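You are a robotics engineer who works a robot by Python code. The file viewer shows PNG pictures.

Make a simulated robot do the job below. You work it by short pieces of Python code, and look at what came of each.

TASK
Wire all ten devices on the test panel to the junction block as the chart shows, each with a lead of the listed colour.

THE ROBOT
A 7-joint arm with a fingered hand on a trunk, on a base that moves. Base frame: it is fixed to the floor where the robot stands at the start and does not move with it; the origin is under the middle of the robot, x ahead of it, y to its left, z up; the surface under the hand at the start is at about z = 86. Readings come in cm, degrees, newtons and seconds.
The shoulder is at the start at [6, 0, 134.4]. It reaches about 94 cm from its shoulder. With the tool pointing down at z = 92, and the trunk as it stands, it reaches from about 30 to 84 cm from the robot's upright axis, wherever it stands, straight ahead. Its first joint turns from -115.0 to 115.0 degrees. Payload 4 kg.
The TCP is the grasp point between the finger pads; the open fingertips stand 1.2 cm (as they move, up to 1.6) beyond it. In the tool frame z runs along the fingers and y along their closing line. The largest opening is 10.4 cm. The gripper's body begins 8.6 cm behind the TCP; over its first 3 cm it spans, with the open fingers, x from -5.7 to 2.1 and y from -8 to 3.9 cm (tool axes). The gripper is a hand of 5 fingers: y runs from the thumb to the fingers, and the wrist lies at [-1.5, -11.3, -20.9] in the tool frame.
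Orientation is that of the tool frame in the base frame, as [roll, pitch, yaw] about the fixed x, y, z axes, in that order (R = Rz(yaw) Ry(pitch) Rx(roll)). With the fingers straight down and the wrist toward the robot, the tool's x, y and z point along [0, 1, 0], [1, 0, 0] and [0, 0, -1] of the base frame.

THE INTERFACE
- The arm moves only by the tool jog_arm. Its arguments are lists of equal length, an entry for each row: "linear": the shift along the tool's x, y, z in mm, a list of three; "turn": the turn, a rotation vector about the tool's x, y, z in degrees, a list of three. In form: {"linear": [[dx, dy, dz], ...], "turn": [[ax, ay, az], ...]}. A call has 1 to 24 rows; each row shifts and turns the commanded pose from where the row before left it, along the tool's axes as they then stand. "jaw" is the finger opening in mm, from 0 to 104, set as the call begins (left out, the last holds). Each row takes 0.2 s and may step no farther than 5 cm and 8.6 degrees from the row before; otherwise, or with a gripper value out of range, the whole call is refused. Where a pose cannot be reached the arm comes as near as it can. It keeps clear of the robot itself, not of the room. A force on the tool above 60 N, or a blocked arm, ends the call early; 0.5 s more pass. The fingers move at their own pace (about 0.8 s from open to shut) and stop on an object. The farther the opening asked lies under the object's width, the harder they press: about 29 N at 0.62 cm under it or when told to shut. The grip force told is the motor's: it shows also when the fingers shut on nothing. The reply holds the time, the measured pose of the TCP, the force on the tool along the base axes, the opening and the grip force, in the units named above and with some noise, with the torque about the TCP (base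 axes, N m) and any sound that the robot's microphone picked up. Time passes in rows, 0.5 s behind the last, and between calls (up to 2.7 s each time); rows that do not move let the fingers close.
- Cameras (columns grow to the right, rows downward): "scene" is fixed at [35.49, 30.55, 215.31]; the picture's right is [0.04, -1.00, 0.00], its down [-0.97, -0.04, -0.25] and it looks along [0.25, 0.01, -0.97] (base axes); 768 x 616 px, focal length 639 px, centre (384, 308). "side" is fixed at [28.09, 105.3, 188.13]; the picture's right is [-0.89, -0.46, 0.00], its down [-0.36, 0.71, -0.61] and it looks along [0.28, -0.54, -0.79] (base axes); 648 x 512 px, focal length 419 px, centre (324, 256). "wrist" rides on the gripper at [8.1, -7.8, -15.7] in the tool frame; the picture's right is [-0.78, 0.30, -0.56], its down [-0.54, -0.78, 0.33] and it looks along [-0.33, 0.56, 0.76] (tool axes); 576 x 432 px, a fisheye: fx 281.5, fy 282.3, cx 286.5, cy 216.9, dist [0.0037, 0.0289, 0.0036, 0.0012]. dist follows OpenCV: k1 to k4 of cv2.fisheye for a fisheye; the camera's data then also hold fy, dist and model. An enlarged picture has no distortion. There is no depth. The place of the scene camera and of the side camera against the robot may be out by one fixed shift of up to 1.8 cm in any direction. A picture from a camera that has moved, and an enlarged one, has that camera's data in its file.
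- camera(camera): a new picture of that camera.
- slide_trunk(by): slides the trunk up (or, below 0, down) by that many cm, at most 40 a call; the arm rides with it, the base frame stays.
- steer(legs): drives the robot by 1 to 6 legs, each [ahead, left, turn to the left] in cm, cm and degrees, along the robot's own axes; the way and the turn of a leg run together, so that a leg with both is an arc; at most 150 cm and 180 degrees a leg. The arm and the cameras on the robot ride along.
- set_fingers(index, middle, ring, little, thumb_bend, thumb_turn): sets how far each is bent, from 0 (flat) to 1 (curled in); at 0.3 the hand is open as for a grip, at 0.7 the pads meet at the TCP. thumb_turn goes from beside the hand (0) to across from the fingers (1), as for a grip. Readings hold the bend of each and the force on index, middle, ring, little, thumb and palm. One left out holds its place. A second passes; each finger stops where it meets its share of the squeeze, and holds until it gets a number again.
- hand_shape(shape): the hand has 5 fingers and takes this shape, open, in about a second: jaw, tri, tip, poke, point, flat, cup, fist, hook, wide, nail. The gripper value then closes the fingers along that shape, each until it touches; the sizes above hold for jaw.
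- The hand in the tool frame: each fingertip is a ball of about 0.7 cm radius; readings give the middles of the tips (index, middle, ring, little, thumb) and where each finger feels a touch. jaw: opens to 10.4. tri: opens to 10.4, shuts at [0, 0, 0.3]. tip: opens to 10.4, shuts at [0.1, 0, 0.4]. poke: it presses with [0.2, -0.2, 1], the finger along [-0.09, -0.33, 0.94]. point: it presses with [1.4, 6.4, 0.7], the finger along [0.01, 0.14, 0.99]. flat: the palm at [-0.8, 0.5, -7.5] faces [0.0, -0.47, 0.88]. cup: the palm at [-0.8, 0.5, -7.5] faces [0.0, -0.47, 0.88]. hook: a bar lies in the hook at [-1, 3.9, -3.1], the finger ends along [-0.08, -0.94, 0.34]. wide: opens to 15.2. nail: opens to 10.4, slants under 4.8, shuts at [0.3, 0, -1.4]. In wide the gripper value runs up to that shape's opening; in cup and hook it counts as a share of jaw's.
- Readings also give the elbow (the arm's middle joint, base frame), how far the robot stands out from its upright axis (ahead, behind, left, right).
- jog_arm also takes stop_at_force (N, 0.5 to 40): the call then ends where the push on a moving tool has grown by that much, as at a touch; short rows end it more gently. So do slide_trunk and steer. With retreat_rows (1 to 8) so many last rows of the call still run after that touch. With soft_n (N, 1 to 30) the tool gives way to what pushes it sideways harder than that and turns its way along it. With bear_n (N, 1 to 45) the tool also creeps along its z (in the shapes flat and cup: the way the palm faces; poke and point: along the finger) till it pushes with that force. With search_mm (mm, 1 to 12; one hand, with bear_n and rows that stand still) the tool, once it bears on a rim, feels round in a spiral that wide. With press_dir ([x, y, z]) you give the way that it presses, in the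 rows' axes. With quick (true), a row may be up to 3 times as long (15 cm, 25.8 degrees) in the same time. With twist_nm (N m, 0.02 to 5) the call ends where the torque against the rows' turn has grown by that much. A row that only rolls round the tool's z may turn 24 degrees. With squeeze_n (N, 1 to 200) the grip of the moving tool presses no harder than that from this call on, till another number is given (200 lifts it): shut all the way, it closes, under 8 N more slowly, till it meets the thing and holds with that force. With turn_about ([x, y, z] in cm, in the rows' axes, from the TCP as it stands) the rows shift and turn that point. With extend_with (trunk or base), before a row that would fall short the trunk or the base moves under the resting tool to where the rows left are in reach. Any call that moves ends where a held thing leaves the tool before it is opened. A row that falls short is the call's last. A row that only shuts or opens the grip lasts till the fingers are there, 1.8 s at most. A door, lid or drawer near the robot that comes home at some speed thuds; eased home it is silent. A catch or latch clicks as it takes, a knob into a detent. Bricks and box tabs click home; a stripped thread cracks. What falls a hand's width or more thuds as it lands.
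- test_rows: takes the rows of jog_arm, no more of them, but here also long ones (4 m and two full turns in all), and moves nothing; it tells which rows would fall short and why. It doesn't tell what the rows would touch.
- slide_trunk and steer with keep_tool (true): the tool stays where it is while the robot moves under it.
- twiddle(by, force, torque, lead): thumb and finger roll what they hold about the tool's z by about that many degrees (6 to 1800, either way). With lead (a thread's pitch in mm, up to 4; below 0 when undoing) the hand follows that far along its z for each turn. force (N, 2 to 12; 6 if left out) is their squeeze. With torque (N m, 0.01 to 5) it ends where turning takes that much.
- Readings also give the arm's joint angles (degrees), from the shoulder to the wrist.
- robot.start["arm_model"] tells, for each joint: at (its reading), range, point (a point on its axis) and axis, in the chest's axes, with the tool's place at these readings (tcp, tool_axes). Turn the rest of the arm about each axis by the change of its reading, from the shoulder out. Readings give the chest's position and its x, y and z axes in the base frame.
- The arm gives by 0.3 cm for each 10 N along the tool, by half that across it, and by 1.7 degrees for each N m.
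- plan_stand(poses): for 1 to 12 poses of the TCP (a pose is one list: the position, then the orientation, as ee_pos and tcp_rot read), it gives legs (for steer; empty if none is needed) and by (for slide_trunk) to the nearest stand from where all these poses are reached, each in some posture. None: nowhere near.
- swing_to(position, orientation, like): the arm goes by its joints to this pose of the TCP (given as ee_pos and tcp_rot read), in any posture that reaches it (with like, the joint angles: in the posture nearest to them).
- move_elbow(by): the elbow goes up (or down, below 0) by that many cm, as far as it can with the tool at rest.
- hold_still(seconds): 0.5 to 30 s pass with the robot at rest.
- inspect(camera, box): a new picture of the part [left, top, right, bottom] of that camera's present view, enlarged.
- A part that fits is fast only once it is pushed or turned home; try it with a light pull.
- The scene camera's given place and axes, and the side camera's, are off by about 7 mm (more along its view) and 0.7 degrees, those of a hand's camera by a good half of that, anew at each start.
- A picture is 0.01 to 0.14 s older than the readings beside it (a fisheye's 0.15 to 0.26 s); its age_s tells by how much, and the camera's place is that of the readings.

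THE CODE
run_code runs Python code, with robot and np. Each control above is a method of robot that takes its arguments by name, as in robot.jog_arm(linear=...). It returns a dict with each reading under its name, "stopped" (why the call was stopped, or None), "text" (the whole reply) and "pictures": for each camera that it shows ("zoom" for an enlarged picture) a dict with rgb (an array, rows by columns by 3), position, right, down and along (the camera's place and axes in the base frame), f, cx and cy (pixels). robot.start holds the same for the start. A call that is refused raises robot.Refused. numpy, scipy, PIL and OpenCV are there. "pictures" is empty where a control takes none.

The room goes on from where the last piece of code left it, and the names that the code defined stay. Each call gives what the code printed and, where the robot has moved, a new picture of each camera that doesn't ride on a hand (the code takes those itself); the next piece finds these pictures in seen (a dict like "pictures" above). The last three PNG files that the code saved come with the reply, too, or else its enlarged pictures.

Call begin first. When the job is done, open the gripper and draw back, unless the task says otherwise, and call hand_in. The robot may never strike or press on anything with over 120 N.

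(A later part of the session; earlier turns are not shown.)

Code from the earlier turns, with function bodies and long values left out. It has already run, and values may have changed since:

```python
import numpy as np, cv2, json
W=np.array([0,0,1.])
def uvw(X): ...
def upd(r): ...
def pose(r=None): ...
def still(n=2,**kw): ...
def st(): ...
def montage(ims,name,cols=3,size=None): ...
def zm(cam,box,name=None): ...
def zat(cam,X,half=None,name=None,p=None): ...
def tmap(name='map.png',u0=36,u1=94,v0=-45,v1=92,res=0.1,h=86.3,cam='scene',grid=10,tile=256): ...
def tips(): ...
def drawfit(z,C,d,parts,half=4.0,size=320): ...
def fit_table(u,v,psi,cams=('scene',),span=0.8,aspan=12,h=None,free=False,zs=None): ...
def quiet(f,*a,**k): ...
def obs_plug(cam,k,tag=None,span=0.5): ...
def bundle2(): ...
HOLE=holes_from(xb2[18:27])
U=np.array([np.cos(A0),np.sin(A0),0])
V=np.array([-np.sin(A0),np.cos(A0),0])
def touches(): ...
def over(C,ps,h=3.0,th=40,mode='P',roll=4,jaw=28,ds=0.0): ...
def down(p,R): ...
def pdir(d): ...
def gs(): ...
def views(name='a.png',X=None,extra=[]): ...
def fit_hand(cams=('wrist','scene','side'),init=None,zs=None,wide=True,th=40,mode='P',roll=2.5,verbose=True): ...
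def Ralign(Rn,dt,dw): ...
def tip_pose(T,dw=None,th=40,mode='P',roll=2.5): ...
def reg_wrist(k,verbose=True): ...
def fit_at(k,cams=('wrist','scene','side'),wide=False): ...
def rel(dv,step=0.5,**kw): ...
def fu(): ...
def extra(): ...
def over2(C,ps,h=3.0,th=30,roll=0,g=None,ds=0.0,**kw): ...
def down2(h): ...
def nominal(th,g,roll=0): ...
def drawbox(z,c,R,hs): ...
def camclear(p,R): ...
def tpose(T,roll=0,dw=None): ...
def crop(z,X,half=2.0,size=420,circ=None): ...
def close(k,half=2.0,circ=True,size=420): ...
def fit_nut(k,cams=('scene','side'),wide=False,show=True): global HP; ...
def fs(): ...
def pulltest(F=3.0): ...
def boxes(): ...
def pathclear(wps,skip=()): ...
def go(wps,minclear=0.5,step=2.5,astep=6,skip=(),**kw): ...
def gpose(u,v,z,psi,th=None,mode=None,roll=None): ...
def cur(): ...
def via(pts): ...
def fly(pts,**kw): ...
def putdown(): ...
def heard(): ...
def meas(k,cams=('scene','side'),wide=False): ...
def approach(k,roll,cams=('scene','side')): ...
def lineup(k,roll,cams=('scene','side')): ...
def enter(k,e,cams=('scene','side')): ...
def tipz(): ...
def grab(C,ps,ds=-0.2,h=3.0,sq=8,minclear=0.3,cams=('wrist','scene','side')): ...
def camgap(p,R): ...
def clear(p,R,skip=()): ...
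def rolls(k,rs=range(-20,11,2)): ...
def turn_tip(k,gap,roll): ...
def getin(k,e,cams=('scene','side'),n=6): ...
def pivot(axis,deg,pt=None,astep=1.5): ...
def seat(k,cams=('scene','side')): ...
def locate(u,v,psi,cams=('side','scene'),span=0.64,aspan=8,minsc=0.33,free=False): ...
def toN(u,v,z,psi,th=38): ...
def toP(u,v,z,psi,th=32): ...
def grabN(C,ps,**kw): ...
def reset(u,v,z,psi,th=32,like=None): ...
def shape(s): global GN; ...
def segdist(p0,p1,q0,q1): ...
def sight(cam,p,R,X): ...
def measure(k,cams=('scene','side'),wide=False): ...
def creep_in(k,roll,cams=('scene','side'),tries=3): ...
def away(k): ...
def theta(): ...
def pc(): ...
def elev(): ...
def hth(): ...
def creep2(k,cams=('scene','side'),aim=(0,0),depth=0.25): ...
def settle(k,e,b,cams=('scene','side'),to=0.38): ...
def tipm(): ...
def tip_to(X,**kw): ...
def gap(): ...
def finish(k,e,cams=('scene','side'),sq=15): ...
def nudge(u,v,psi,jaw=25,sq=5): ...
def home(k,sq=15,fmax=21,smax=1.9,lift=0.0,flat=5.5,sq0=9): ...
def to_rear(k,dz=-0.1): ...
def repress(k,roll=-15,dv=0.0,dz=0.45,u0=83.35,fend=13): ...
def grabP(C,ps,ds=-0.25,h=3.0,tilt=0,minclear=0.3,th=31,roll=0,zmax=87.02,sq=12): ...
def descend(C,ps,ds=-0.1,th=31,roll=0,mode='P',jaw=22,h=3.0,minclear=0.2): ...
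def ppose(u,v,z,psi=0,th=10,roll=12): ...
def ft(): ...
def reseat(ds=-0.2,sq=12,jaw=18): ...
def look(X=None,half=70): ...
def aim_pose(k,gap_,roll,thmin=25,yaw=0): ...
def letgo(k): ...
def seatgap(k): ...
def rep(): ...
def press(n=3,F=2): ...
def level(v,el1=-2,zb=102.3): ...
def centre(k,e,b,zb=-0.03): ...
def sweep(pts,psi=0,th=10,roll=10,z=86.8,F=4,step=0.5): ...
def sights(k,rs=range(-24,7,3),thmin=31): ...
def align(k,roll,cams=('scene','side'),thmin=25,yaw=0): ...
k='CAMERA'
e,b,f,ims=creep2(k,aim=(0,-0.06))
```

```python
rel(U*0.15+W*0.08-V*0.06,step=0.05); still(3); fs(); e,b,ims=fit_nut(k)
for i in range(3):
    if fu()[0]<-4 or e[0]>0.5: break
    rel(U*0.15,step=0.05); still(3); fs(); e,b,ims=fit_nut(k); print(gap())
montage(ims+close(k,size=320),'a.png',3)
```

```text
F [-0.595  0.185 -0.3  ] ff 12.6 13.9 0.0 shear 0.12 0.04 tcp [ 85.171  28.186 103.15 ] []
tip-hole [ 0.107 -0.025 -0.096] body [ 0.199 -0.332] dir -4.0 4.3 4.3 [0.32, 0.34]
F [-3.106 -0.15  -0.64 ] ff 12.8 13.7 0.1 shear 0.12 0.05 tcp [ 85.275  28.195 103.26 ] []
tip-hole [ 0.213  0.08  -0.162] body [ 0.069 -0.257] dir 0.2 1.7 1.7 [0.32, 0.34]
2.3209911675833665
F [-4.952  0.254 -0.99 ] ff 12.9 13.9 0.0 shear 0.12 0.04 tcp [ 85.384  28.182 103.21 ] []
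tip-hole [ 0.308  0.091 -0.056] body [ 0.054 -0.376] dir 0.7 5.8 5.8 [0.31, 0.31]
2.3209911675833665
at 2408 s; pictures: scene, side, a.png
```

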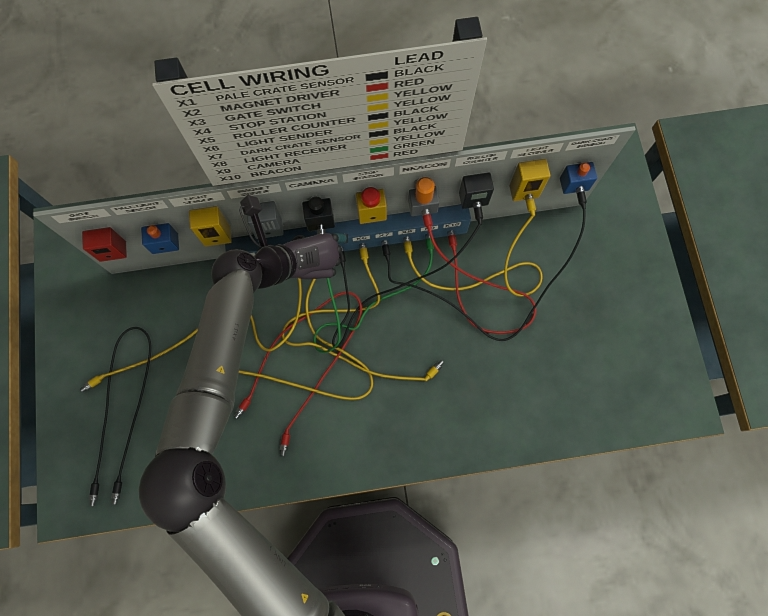

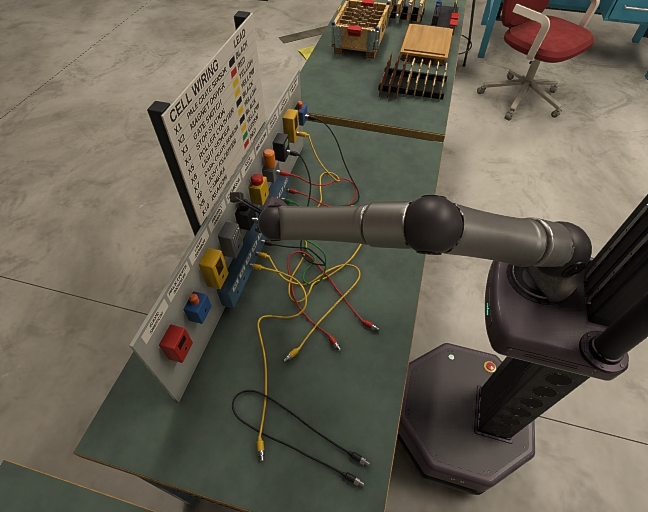

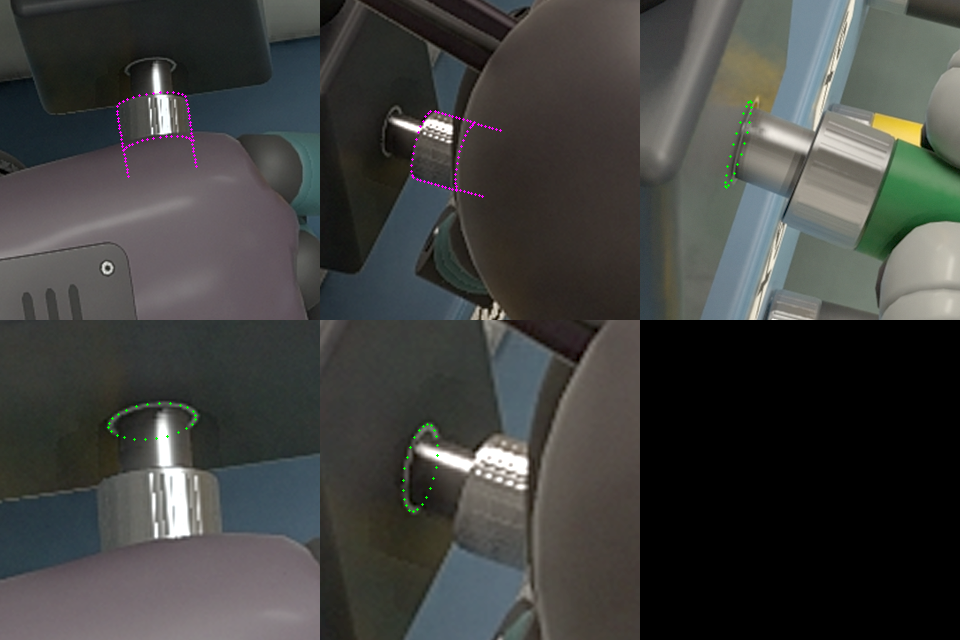

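```python
rel(W*0.2,step=0.05); still(3); fs(); e,b,ims=fit_nut(k); print(gap())
for i in range(3):
    if fu()[0]<-6.5 or e[0]>0.5 or gap()<2.15: break
    rel(U*0.13,step=0.05); still(3); fs(); e,b,ims=fit_nut(k); print(gap())
montage(ims+close(k,size=320),'a.png',3)
```

```text
F [-4.325  0.716 -1.1  ] ff 12.5 13.9 0.1 shear 0.03 -0.02 tcp [ 85.374  28.184 103.52 ] []
tip-hole [ 0.283  0.1   -0.222] body [0.088 0.02 ] dir 0.2 -4.4 -4.4 [0.33, 0.35]
2.363323930399724
F [-4.596  0.691 -0.78 ] ff 12.6 13.6 0.0 shear -0.13 -0.02 tcp [ 85.459  28.198 103.52 ] []
tip-hole [ 0.418  0.061 -0.219] body [0.091 0.   ] dir -0.5 -3.9 -3.9 [0.3, 0.33]
2.3748263094382294
F [-7.111 -0.256 -0.46 ] ff 13.4 13.8 0.0 shear -0.05 0.07 tcp [ 85.659  28.176 103.44 ] []
tip-hole [ 0.415  0.094 -0.25 ] body [0.036 0.106] dir 1.0 -6.4 -6.4 [0.29, 0.29]
2.324758051927125
at 2413 s; pictures: scene, side, a.png
```

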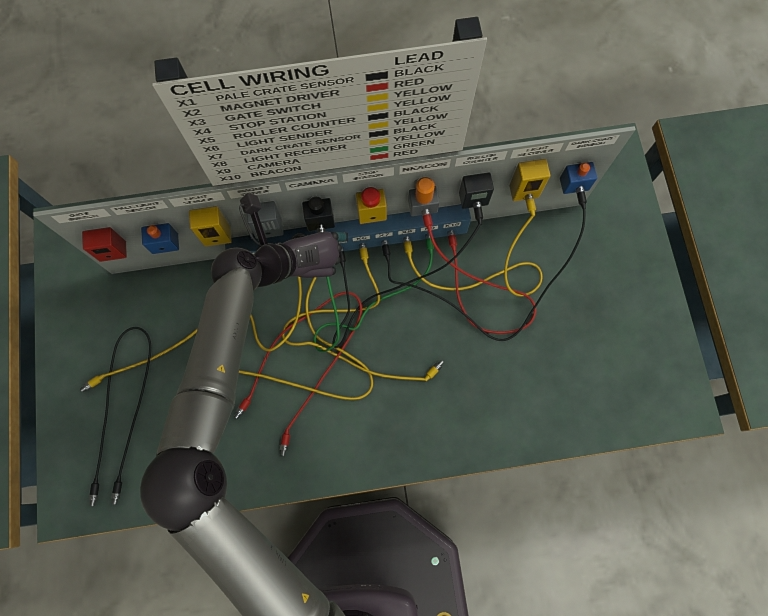

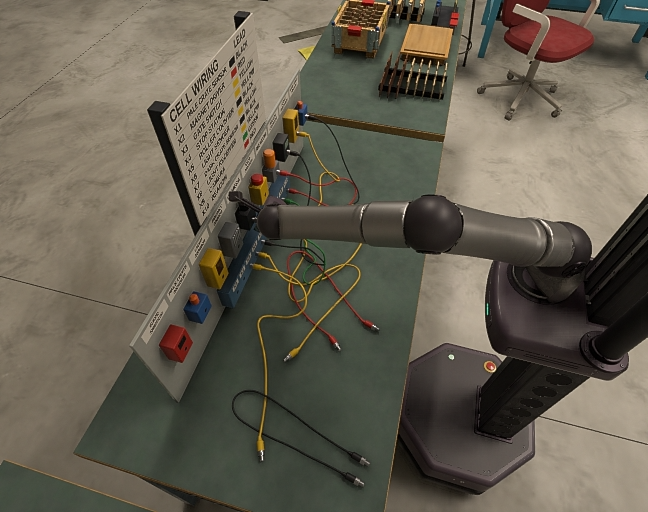

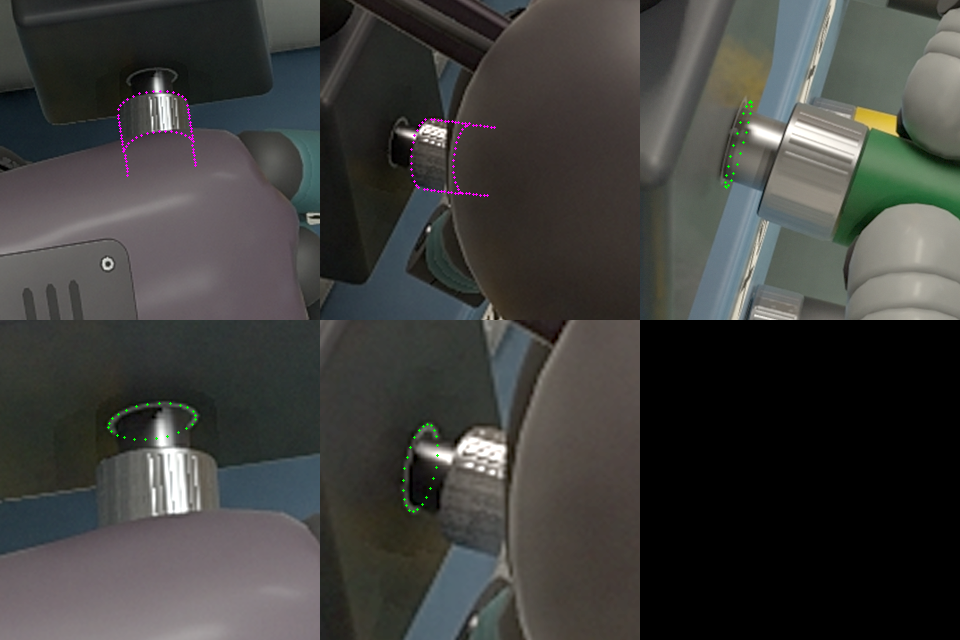

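```python
rel(U*0.15-W*0.03,step=0.05); still(3); fs(); print(gap(),tipm())
ims=to_rear(k)
montage(ims+close(k,size=320),'a.png',3)
```

```text
F [-3.647 -0.395  0.37 ] ff 13.4 12.8 0.0 shear -0.07 -0.05 tcp [ 85.846  28.096 103.6  ] []
2.329570775915598 [ 85.429  28.322 104.957]
F [ 0.518 -0.455 -0.13 ] ff 0.0 0.0 0.1 shear -0.20 0.22 tcp [ 85.646  28.312 103.42 ] []
[[ 83.3   26.8  104.17]
 [ 83.51  30.23 103.96]]
F [-0.493  0.133 -0.08 ] ff 0.0 0.0 0.1 shear -0.20 0.22 tcp [ 83.892  28.422 102.71 ] []
  seat CAMERA gap 0.66 score 0.20
at 2421 s; pictures: scene, side, a.png
```

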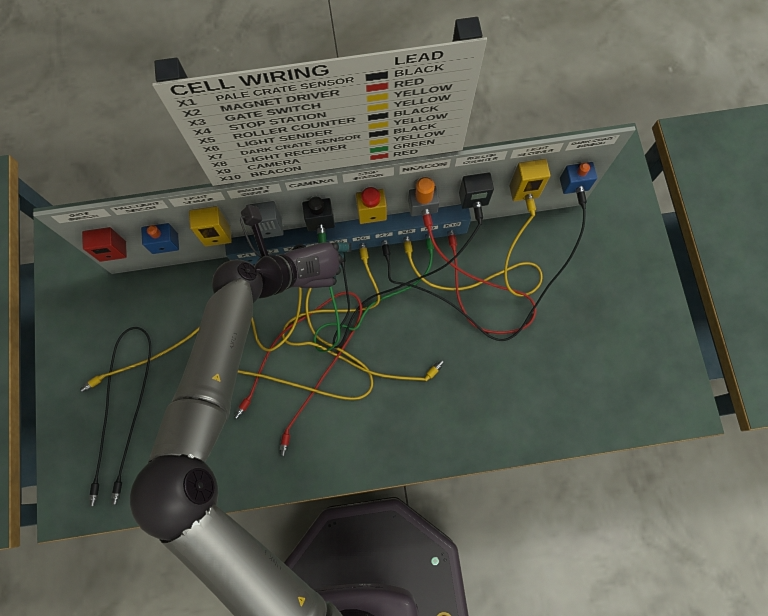

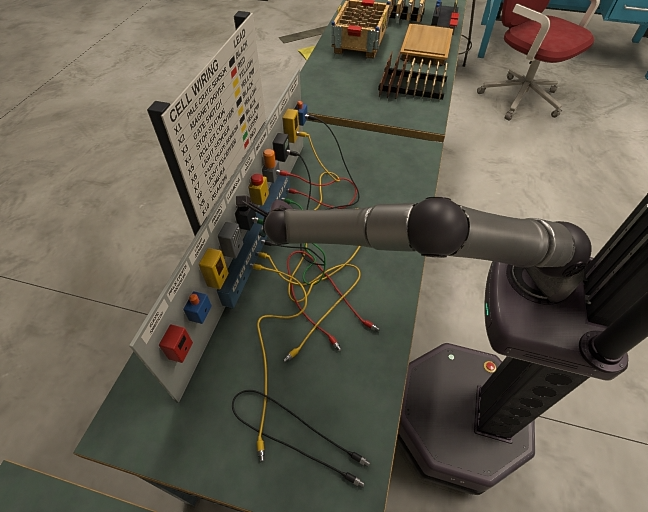

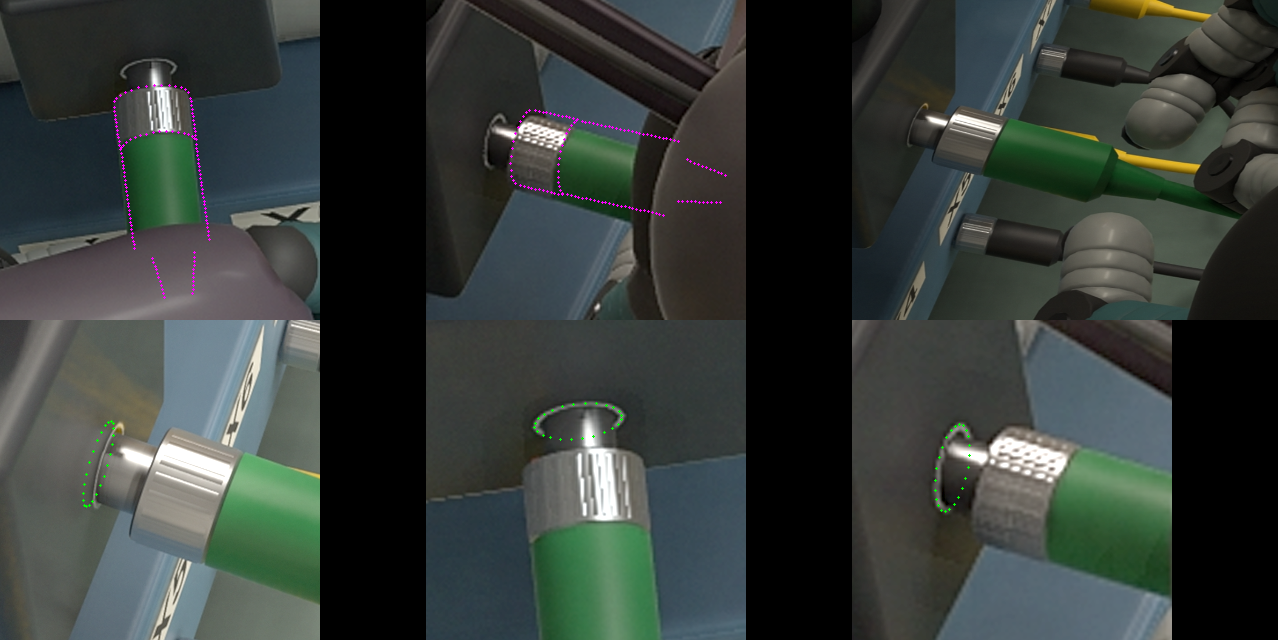

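```python
h=uvw(HOLE[k]); print(h)
tip_to([83.22,h[1]-0.03,h[2]-0.25],step=0.1); still(6,jaw=0,squeeze_n=8); fs(); print(tips()[[0,4]].round(2),gap())
sn=home(k,sq=11,sq0=8,smax=1.6,fmax=24,lift=0.2); print('snap',sn)
ims2=seat(k)
w=zat('wrist',HOLE[k]-U*2,half=60)['rgb']
montage([cv2.resize(w,(426,320))]+ims2+close(k,size=320),'a.png',3)
```

```text
[ 87.774  28.372 104.073]
F [-1.211  0.61   0.23 ] ff 2.3 4.1 0.1 shear -0.12 0.07 tcp [ 83.691  28.147 102.35 ] []
[[ 83.29  27.56 103.81]
 [ 83.41  28.94 103.74]] 1.3900719405843713
  push -5.9/0.5/-0.1(1.26) -7.3/0.6/0.1(1.29) -10.2/0.5/-0.7(1.29) -11.9/0.7/-0.8(1.24) -13.5/-0.0/-1.6(1.24) -15.9/-0.1/-1.8(1.23) -18.5/0.9/-1.9(1.12) -20.9/0.2/-2.9(1.24) -22.5/0.7/-2.5(1.24) -24.3/1.5/-3.1(1.24)
F [-24.253   1.453  -3.06 ] ff 28.1 7.7 0.0 shear 0.27 -0.05 tcp [ 84.173  28.006 102.38 ] []
snap False
  seat CAMERA gap 0.46 score 0.15
at 2440 s; pictures: scene, side, a.png
```

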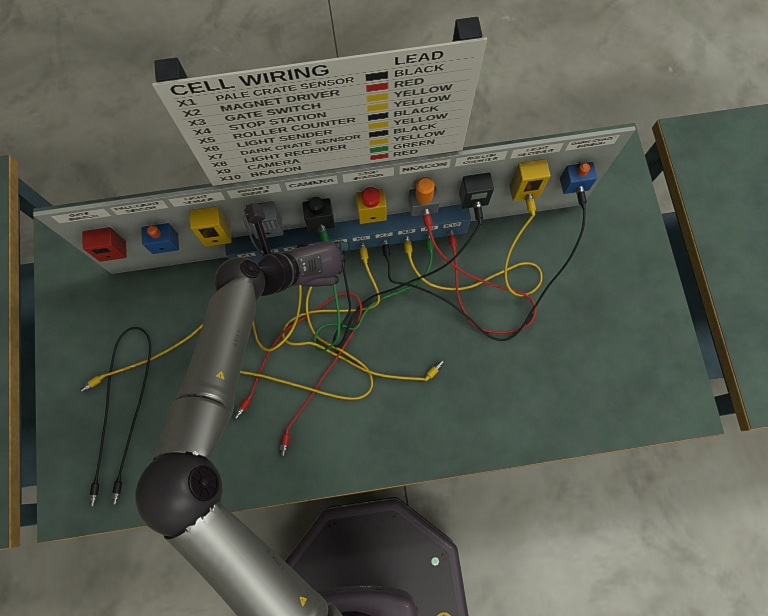

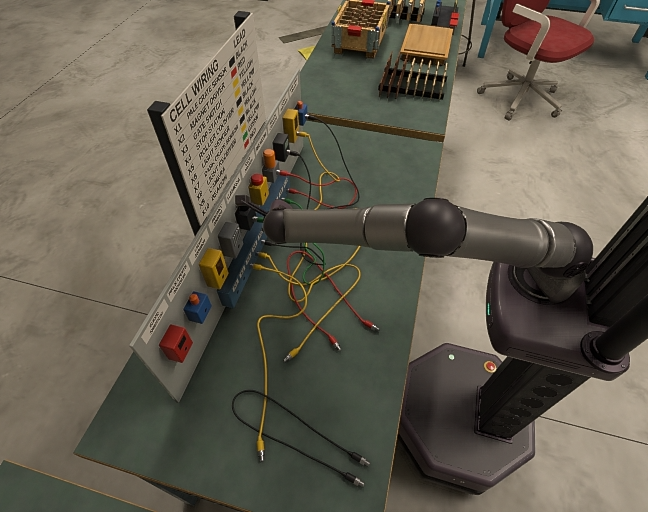

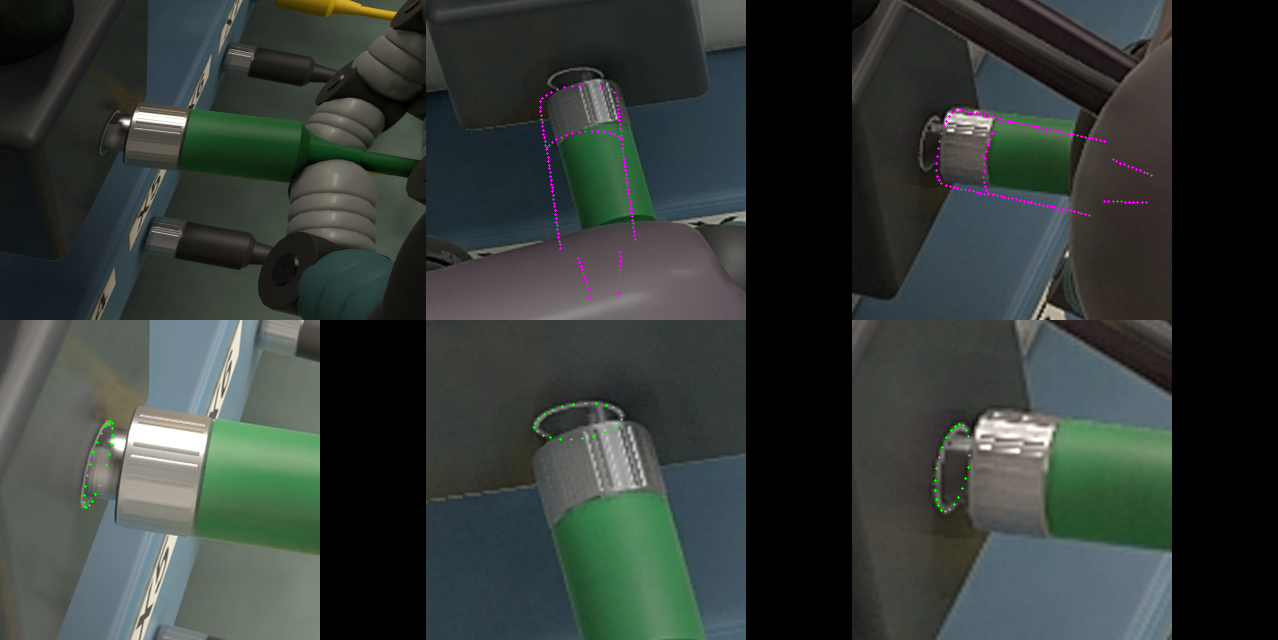

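```python
rel(-U*0.3+V*0.2,step=0.06); still(3); fs(); print(heard())
rel(V*0.25-W*0.1,step=0.06); still(3); fs(); print(heard(),tipm())
ims2=seat(k)
w=zat('wrist',HOLE[k]-U*2,half=60)['rgb']
montage([cv2.resize(w,(426,320))]+ims2+close(k,size=320),'a.png',3)
```

```text
F [-17.11   -2.067  -1.17 ] ff 24.7 6.5 0.0 shear 0.27 -0.05 tcp [ 84.163  28.059 102.39 ] []
[]
F [-11.615  -1.086   0.25 ] ff 19.2 3.9 0.0 shear 0.25 -0.05 tcp [ 84.353  28.234 102.42 ] []
[] [ 83.81   28.254 103.917]
  seat CAMERA gap 0.04 score 0.23
at 2444 s; pictures: scene, side, a.png
```

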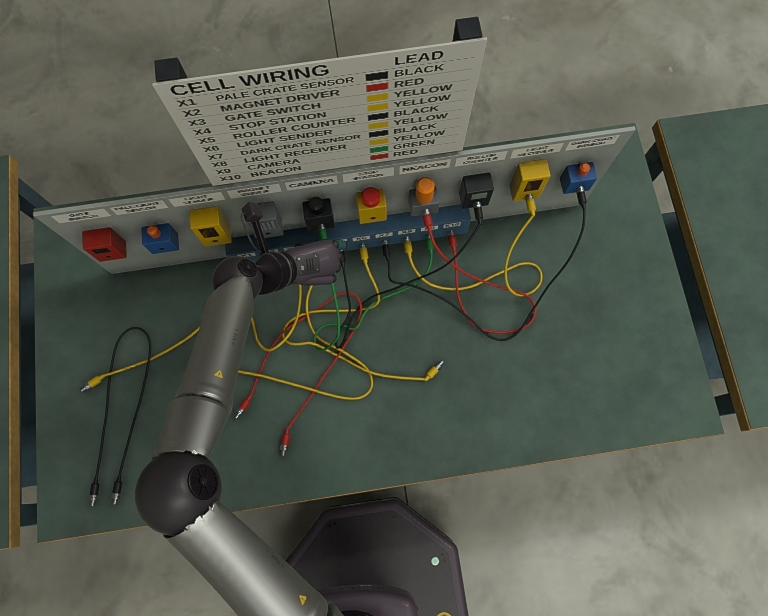

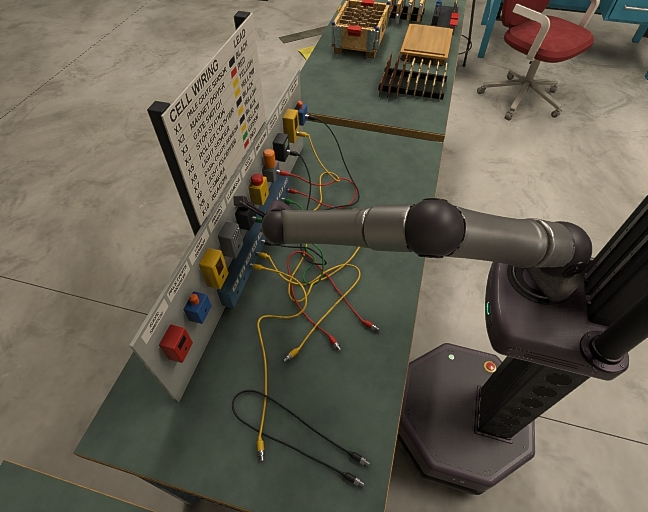

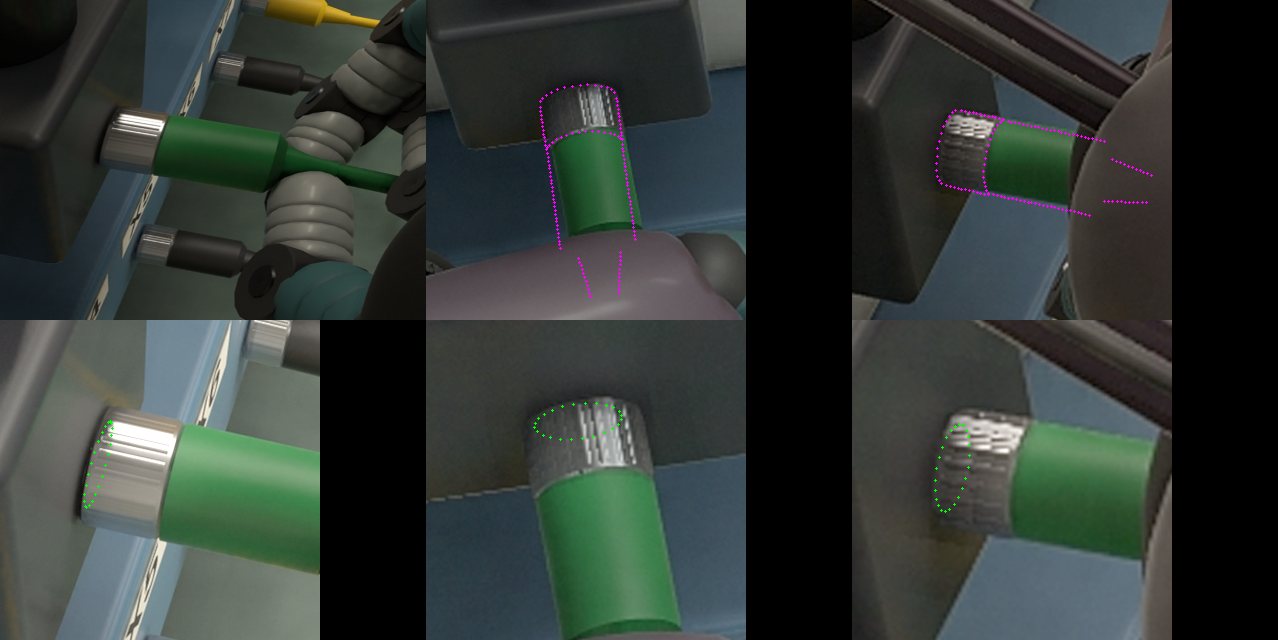

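```python
rel(U*0.2+V*0.05,step=0.05); h_=heard(); still(3); fs(); print(h_,heard())
rel(-U*0.9-V*0.25,step=0.15); still(2); fs(); away(k); g_,ims=seatgap(k)
def home(k,sq=15,fmax=21,smax=1.9,lift=0.0,flat=5.5,sq0=9,dv=0.045):
    s=0; log=[]; snap=False; q=min(sq0,sq); still(3,jaw=0,squeeze_n=q); g0=gap(); f=fu()
    while s<smax:
        p,R=pose()
        if camgap(p+U*0.15,R)[0]<0.15 or max(tips()[[0,4],0])>86.55: print('  no room left'); break
        dz=min(lift,0.05); lift-=dz
        r=rel(U*0.15+W*dz+V*(dv if (f[0]<-6 and f[1]>-2.5) else 0),step=0.055); h=heard(); st_=r['stopped']; f=fu()
        q=float(min(sq,max(q,-f[0]*1.1+5))); still(3,jaw=0,squeeze_n=q); h+=heard(); s+=0.15; f=fu()
        log.append('%.1f/%.1f/%.1f'%tuple(f)+'(%.2f)'%gap())
        if h: print('  ',h,'at %.2f'%s)
        if any('snap' in x for x in h): snap=True; break
        if st_ or f[0]<-fmax or np.hypot(f[1],f[2])>flat or gap()<g0-0.4: break
    print('  push',' '.join(log)); fs(); return snap
fly([(74,40,108,10),(62,62,108,80)],step=2.5)
m=tmap('a.png',44,92,0,70,0.045)
```

```text
F [-14.469  -1.105   0.04 ] ff 20.4 3.8 0.0 shear 0.24 -0.05 tcp [ 84.473  28.321 102.3  ] []
[] []
F [3.823 0.604 0.43 ] ff 2.3 4.0 0.1 shear 0.16 0.06 tcp [ 84.238  28.37  102.45 ] []
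  seat CAMERA gap 0.08 score 0.23
at 2457 s; pictures: scene, side, a.png
```

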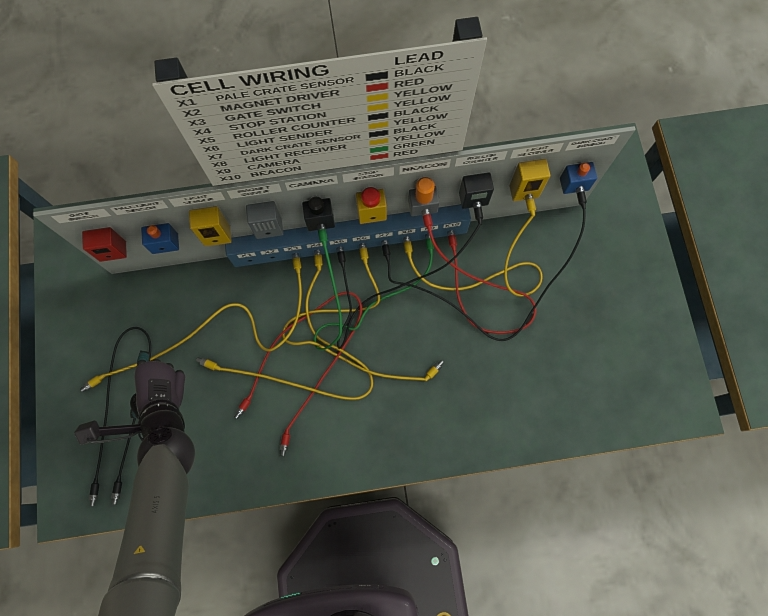

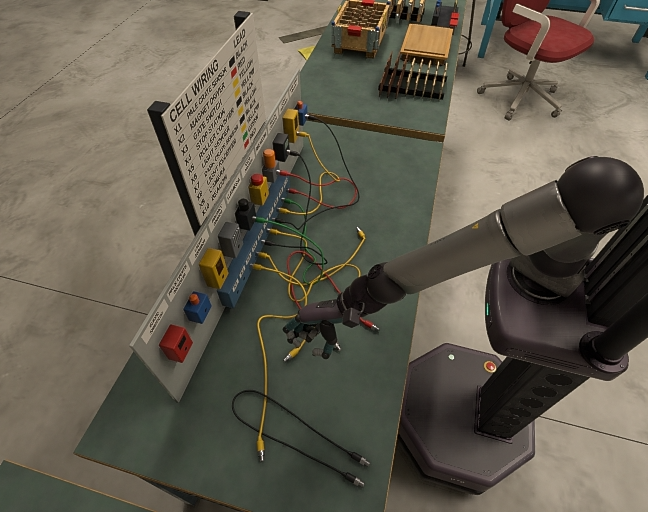

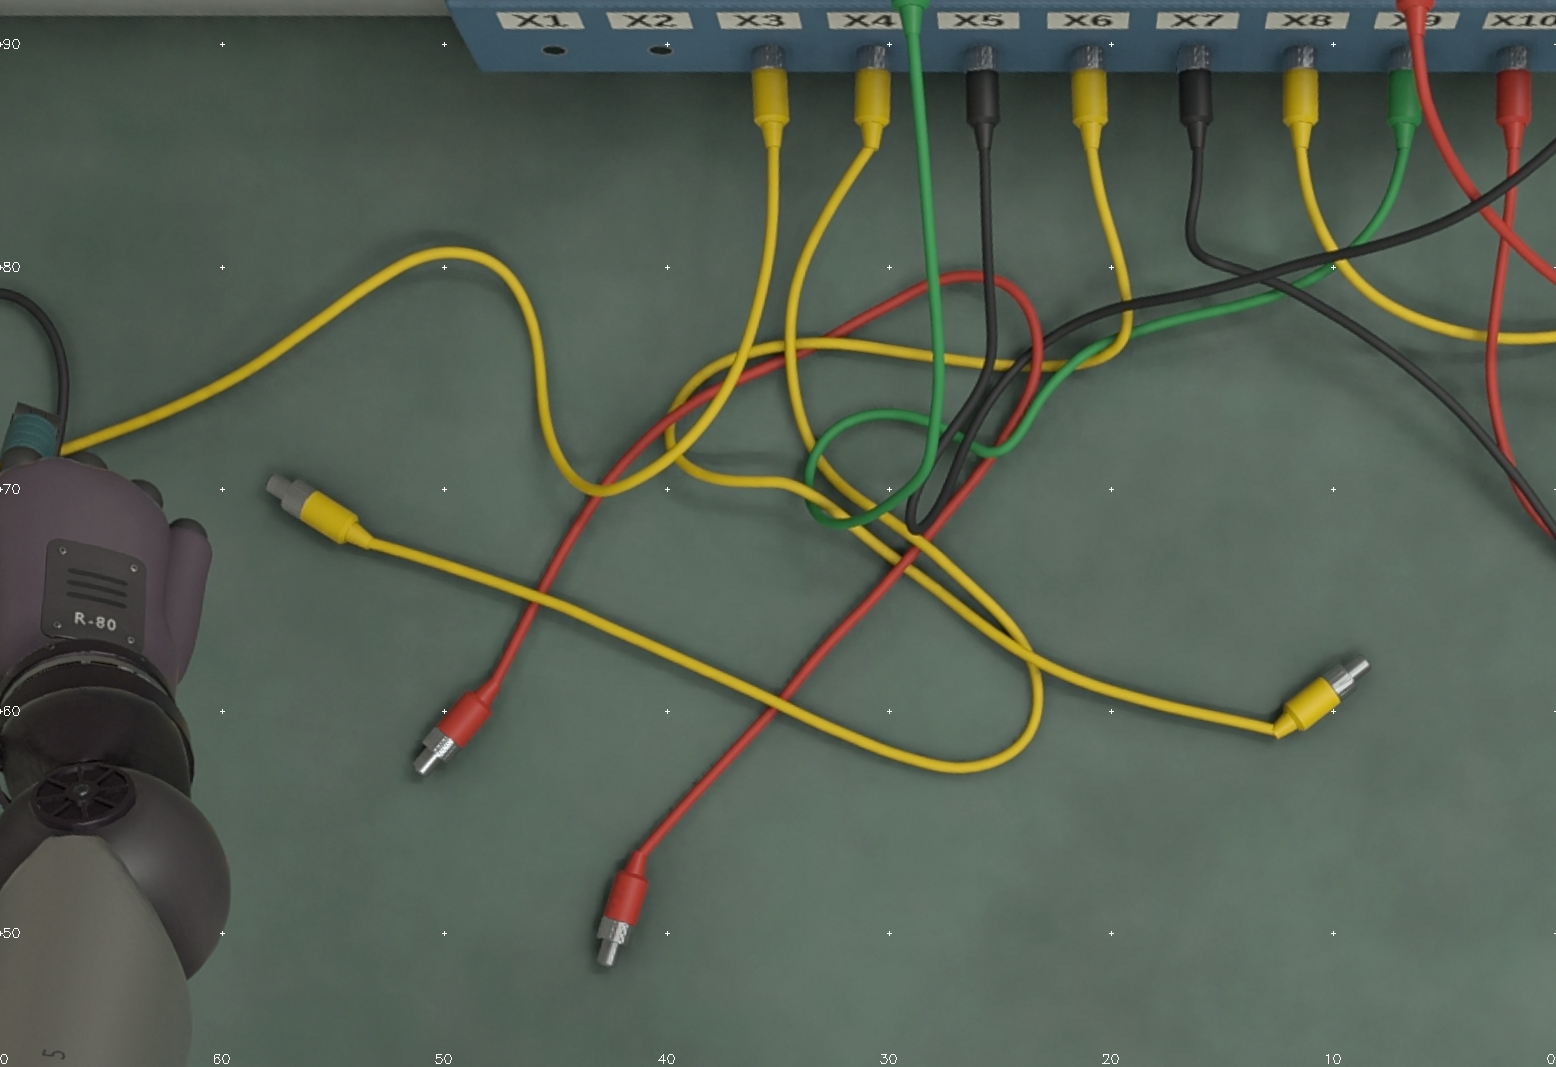

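```python
C,ps,ims0=locate(68.7,55.2,62,free=True); montage(ims0,'a.png',2)
```

```text
plug [68.574 55.024 86.608] psi 57.7 el -0.8 score 0.69
at 2457 s; pictures: a.png
```

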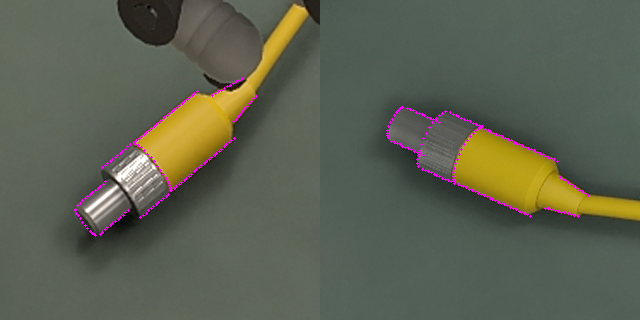

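```python
SOUNDS=[]
def jog(L,Tn,**kw):
    r=upd(robot.jog_arm(linear=L,turn=Tn,**kw))
    for l in r['text'].split('\n'):
        if l.startswith('heard'): SOUNDS.append((r.get('time'),l)); print('  [sound]',l)
    return r
still(3,jaw=23,squeeze_n=8)
fly([(68.5,55,96,ps)],step=2.5)
ims=grabP(C,ps,ds=-0.25,th=31,roll=0); montage(ims,'a.png',3); st()
```

```text
pressed z 86.88 86.93 [0.0, 0.1, 0.0, 0.1, 2.5, 0.1] 1 off [0.05 0.11]
closed z 86.84 86.95 gap 2.52 [7.5, 0.0, 0.0, 0.0, 7.3, 0.1]
lifted gap 2.54 [6.3, 0.0, 0.0, 0.1, 6.3, 0.1] [-0.2  0.1  0.1]
plug axis above tips -0.02 psi 60.1 el -1.3 [0.38, 0.59, 0.62] theta 32.5
tcp [68.85  55.382 87.04 ] rot [179.9, -31.2, 69.4] q [-64.5, 74.3, -46.3, 102.0, -15.6, -21.5, 119.6] F [0.4, -0.6, -0.5] w 0.78 base (array([ 9.968, 32.531]), 11.0) elb [ 30.942  62.537 128.95 ]
at 2471 s; pictures: scene, side, a.png
```

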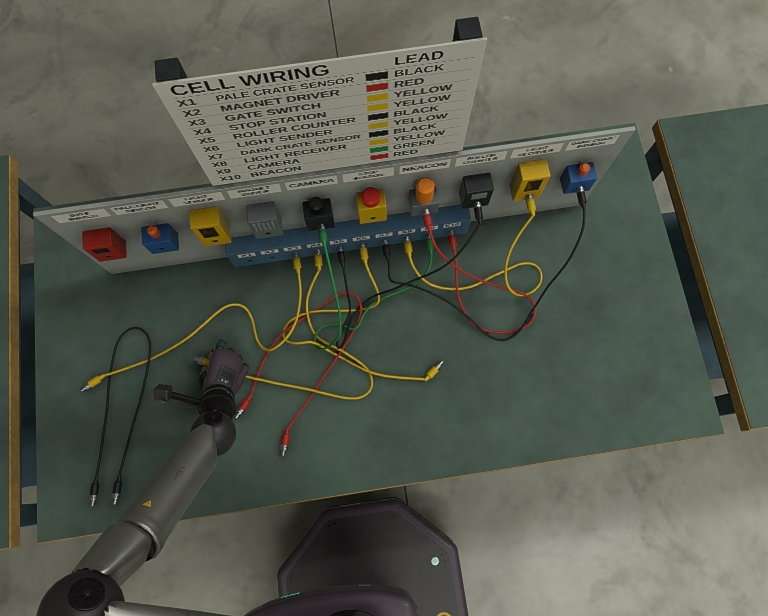

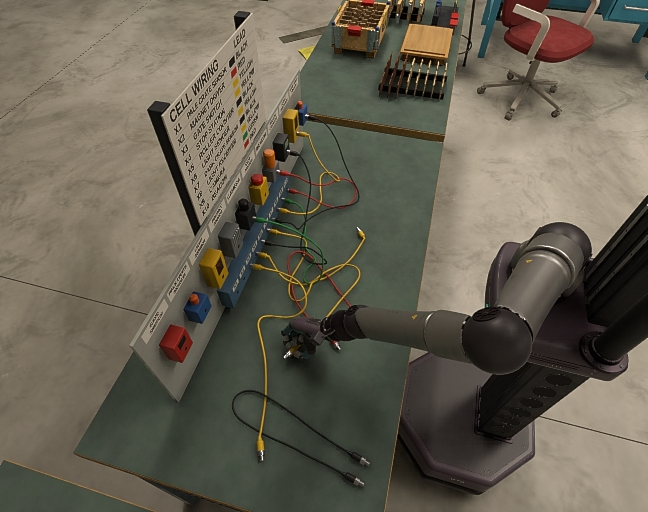

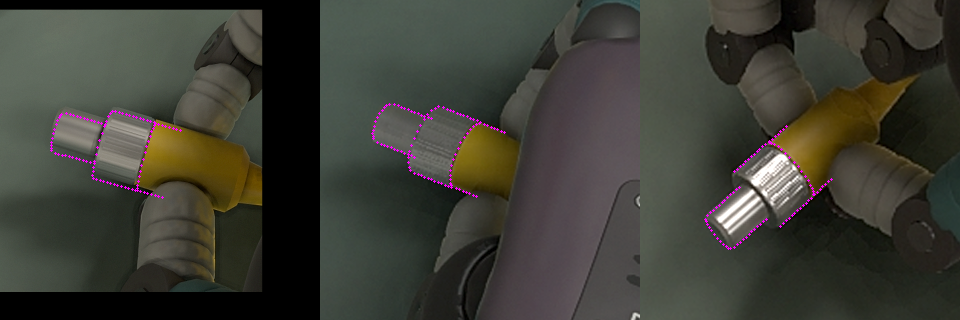

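```python
still(3,jaw=0,squeeze_n=14)
for p_ in [(66,52,98,70),(56,46,105,100),(47,36,105,125),(45,24,101,135)]:
    fly([p_],step=1.5,astep=5); rep()
st()
z1=zm('side',[270,215,420,333]); z2=zm('scene',[230,310,450,486])
montage([cv2.resize(z1['rgb'],(900,712)),cv2.resize(z2['rgb'],(890,712))],'a.png',2)
```

```text
[66.  51.8 98.3] [-0.4 -0.2  0.7] 7.0 6.8 2.55
[ 55.9  46.1 104.8] [ 0.2 -0.1 -0.4] 6.9 6.8 2.55
[ 47.1  36.2 105.1] [0.6 0.2 0.1] 7.4 7.5 2.65
[ 45.   23.8 101. ] [-0.1 -0.6 -0.9] 7.4 7.5 2.65
tcp [44.642 24.17  99.71 ] rot [-179.7, -31.1, 146.5] q [-5.9, 56.6, -57.9, 113.8, -106.8, -97.2, 53.6] F [0.0, -0.6, -0.9] w 0.83 base (array([ 9.968, 32.531]), 11.0) elb [ 44.927  34.816 138.66 ]
at 2481 s; pictures: scene, side, a.png
```

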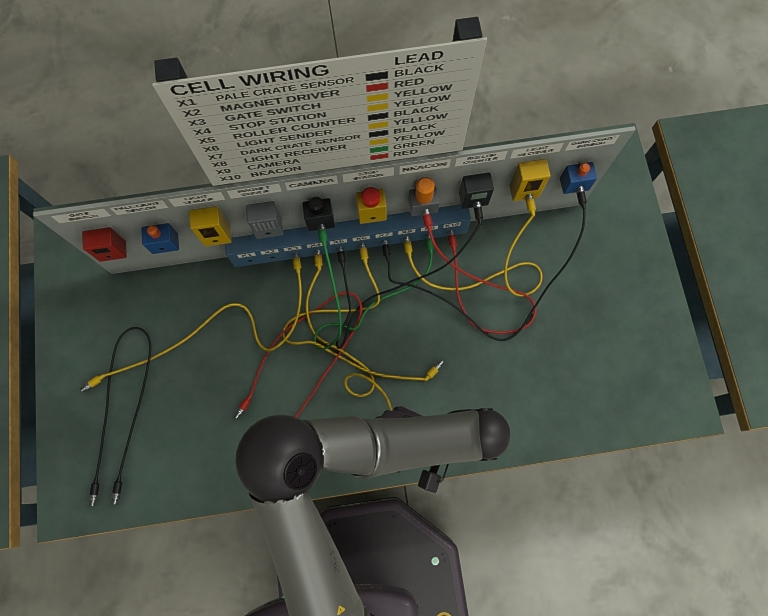

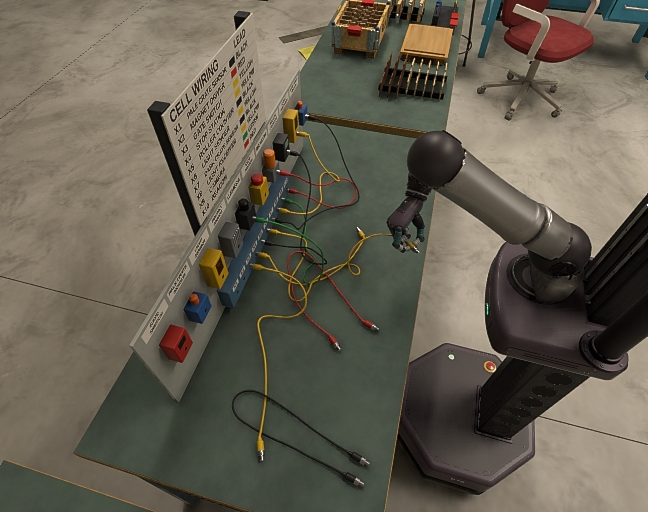

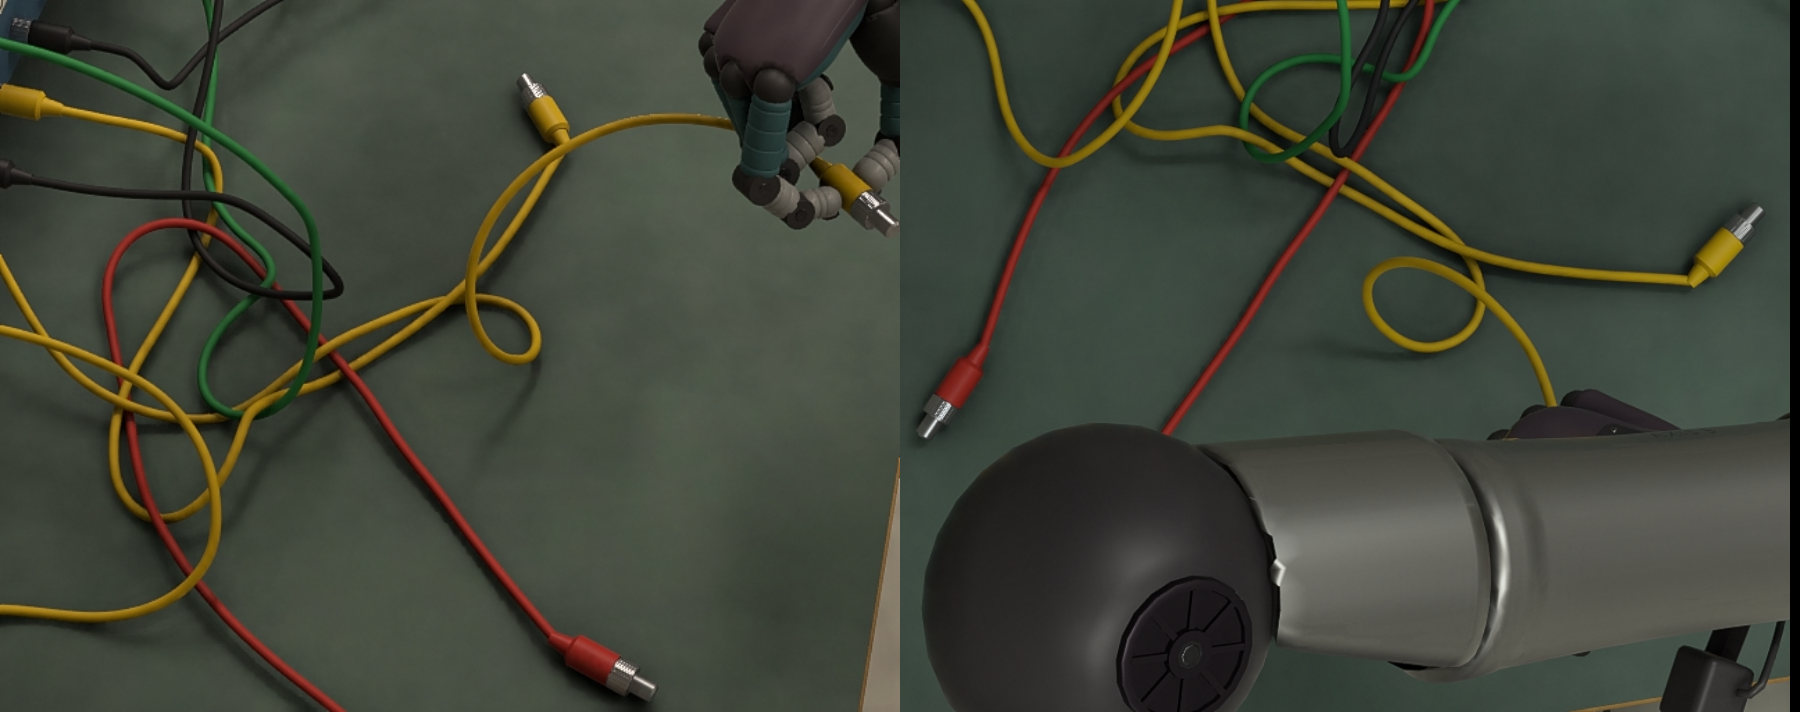

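```python
for p_ in [(46,26,95,125),(47,27,89.5,115)]:
    fly([p_],step=1.2,astep=5); rep()
z1=zm('side',[270,215,420,333]); z2=zm('scene',[230,310,450,486])
montage([cv2.resize(z1['rgb'],(900,712)),cv2.resize(z2['rgb'],(890,712))],'a.png',2)
```

```text
[45.9 26.1 94.8] [ 0.6 -0.2 -0.4] 7.5 7.3 2.65
[47.1 27.1 89.6] [-0.3 -0.1 -0.2] 7.5 7.4 2.65
at 2484 s; pictures: scene, side, a.png
```

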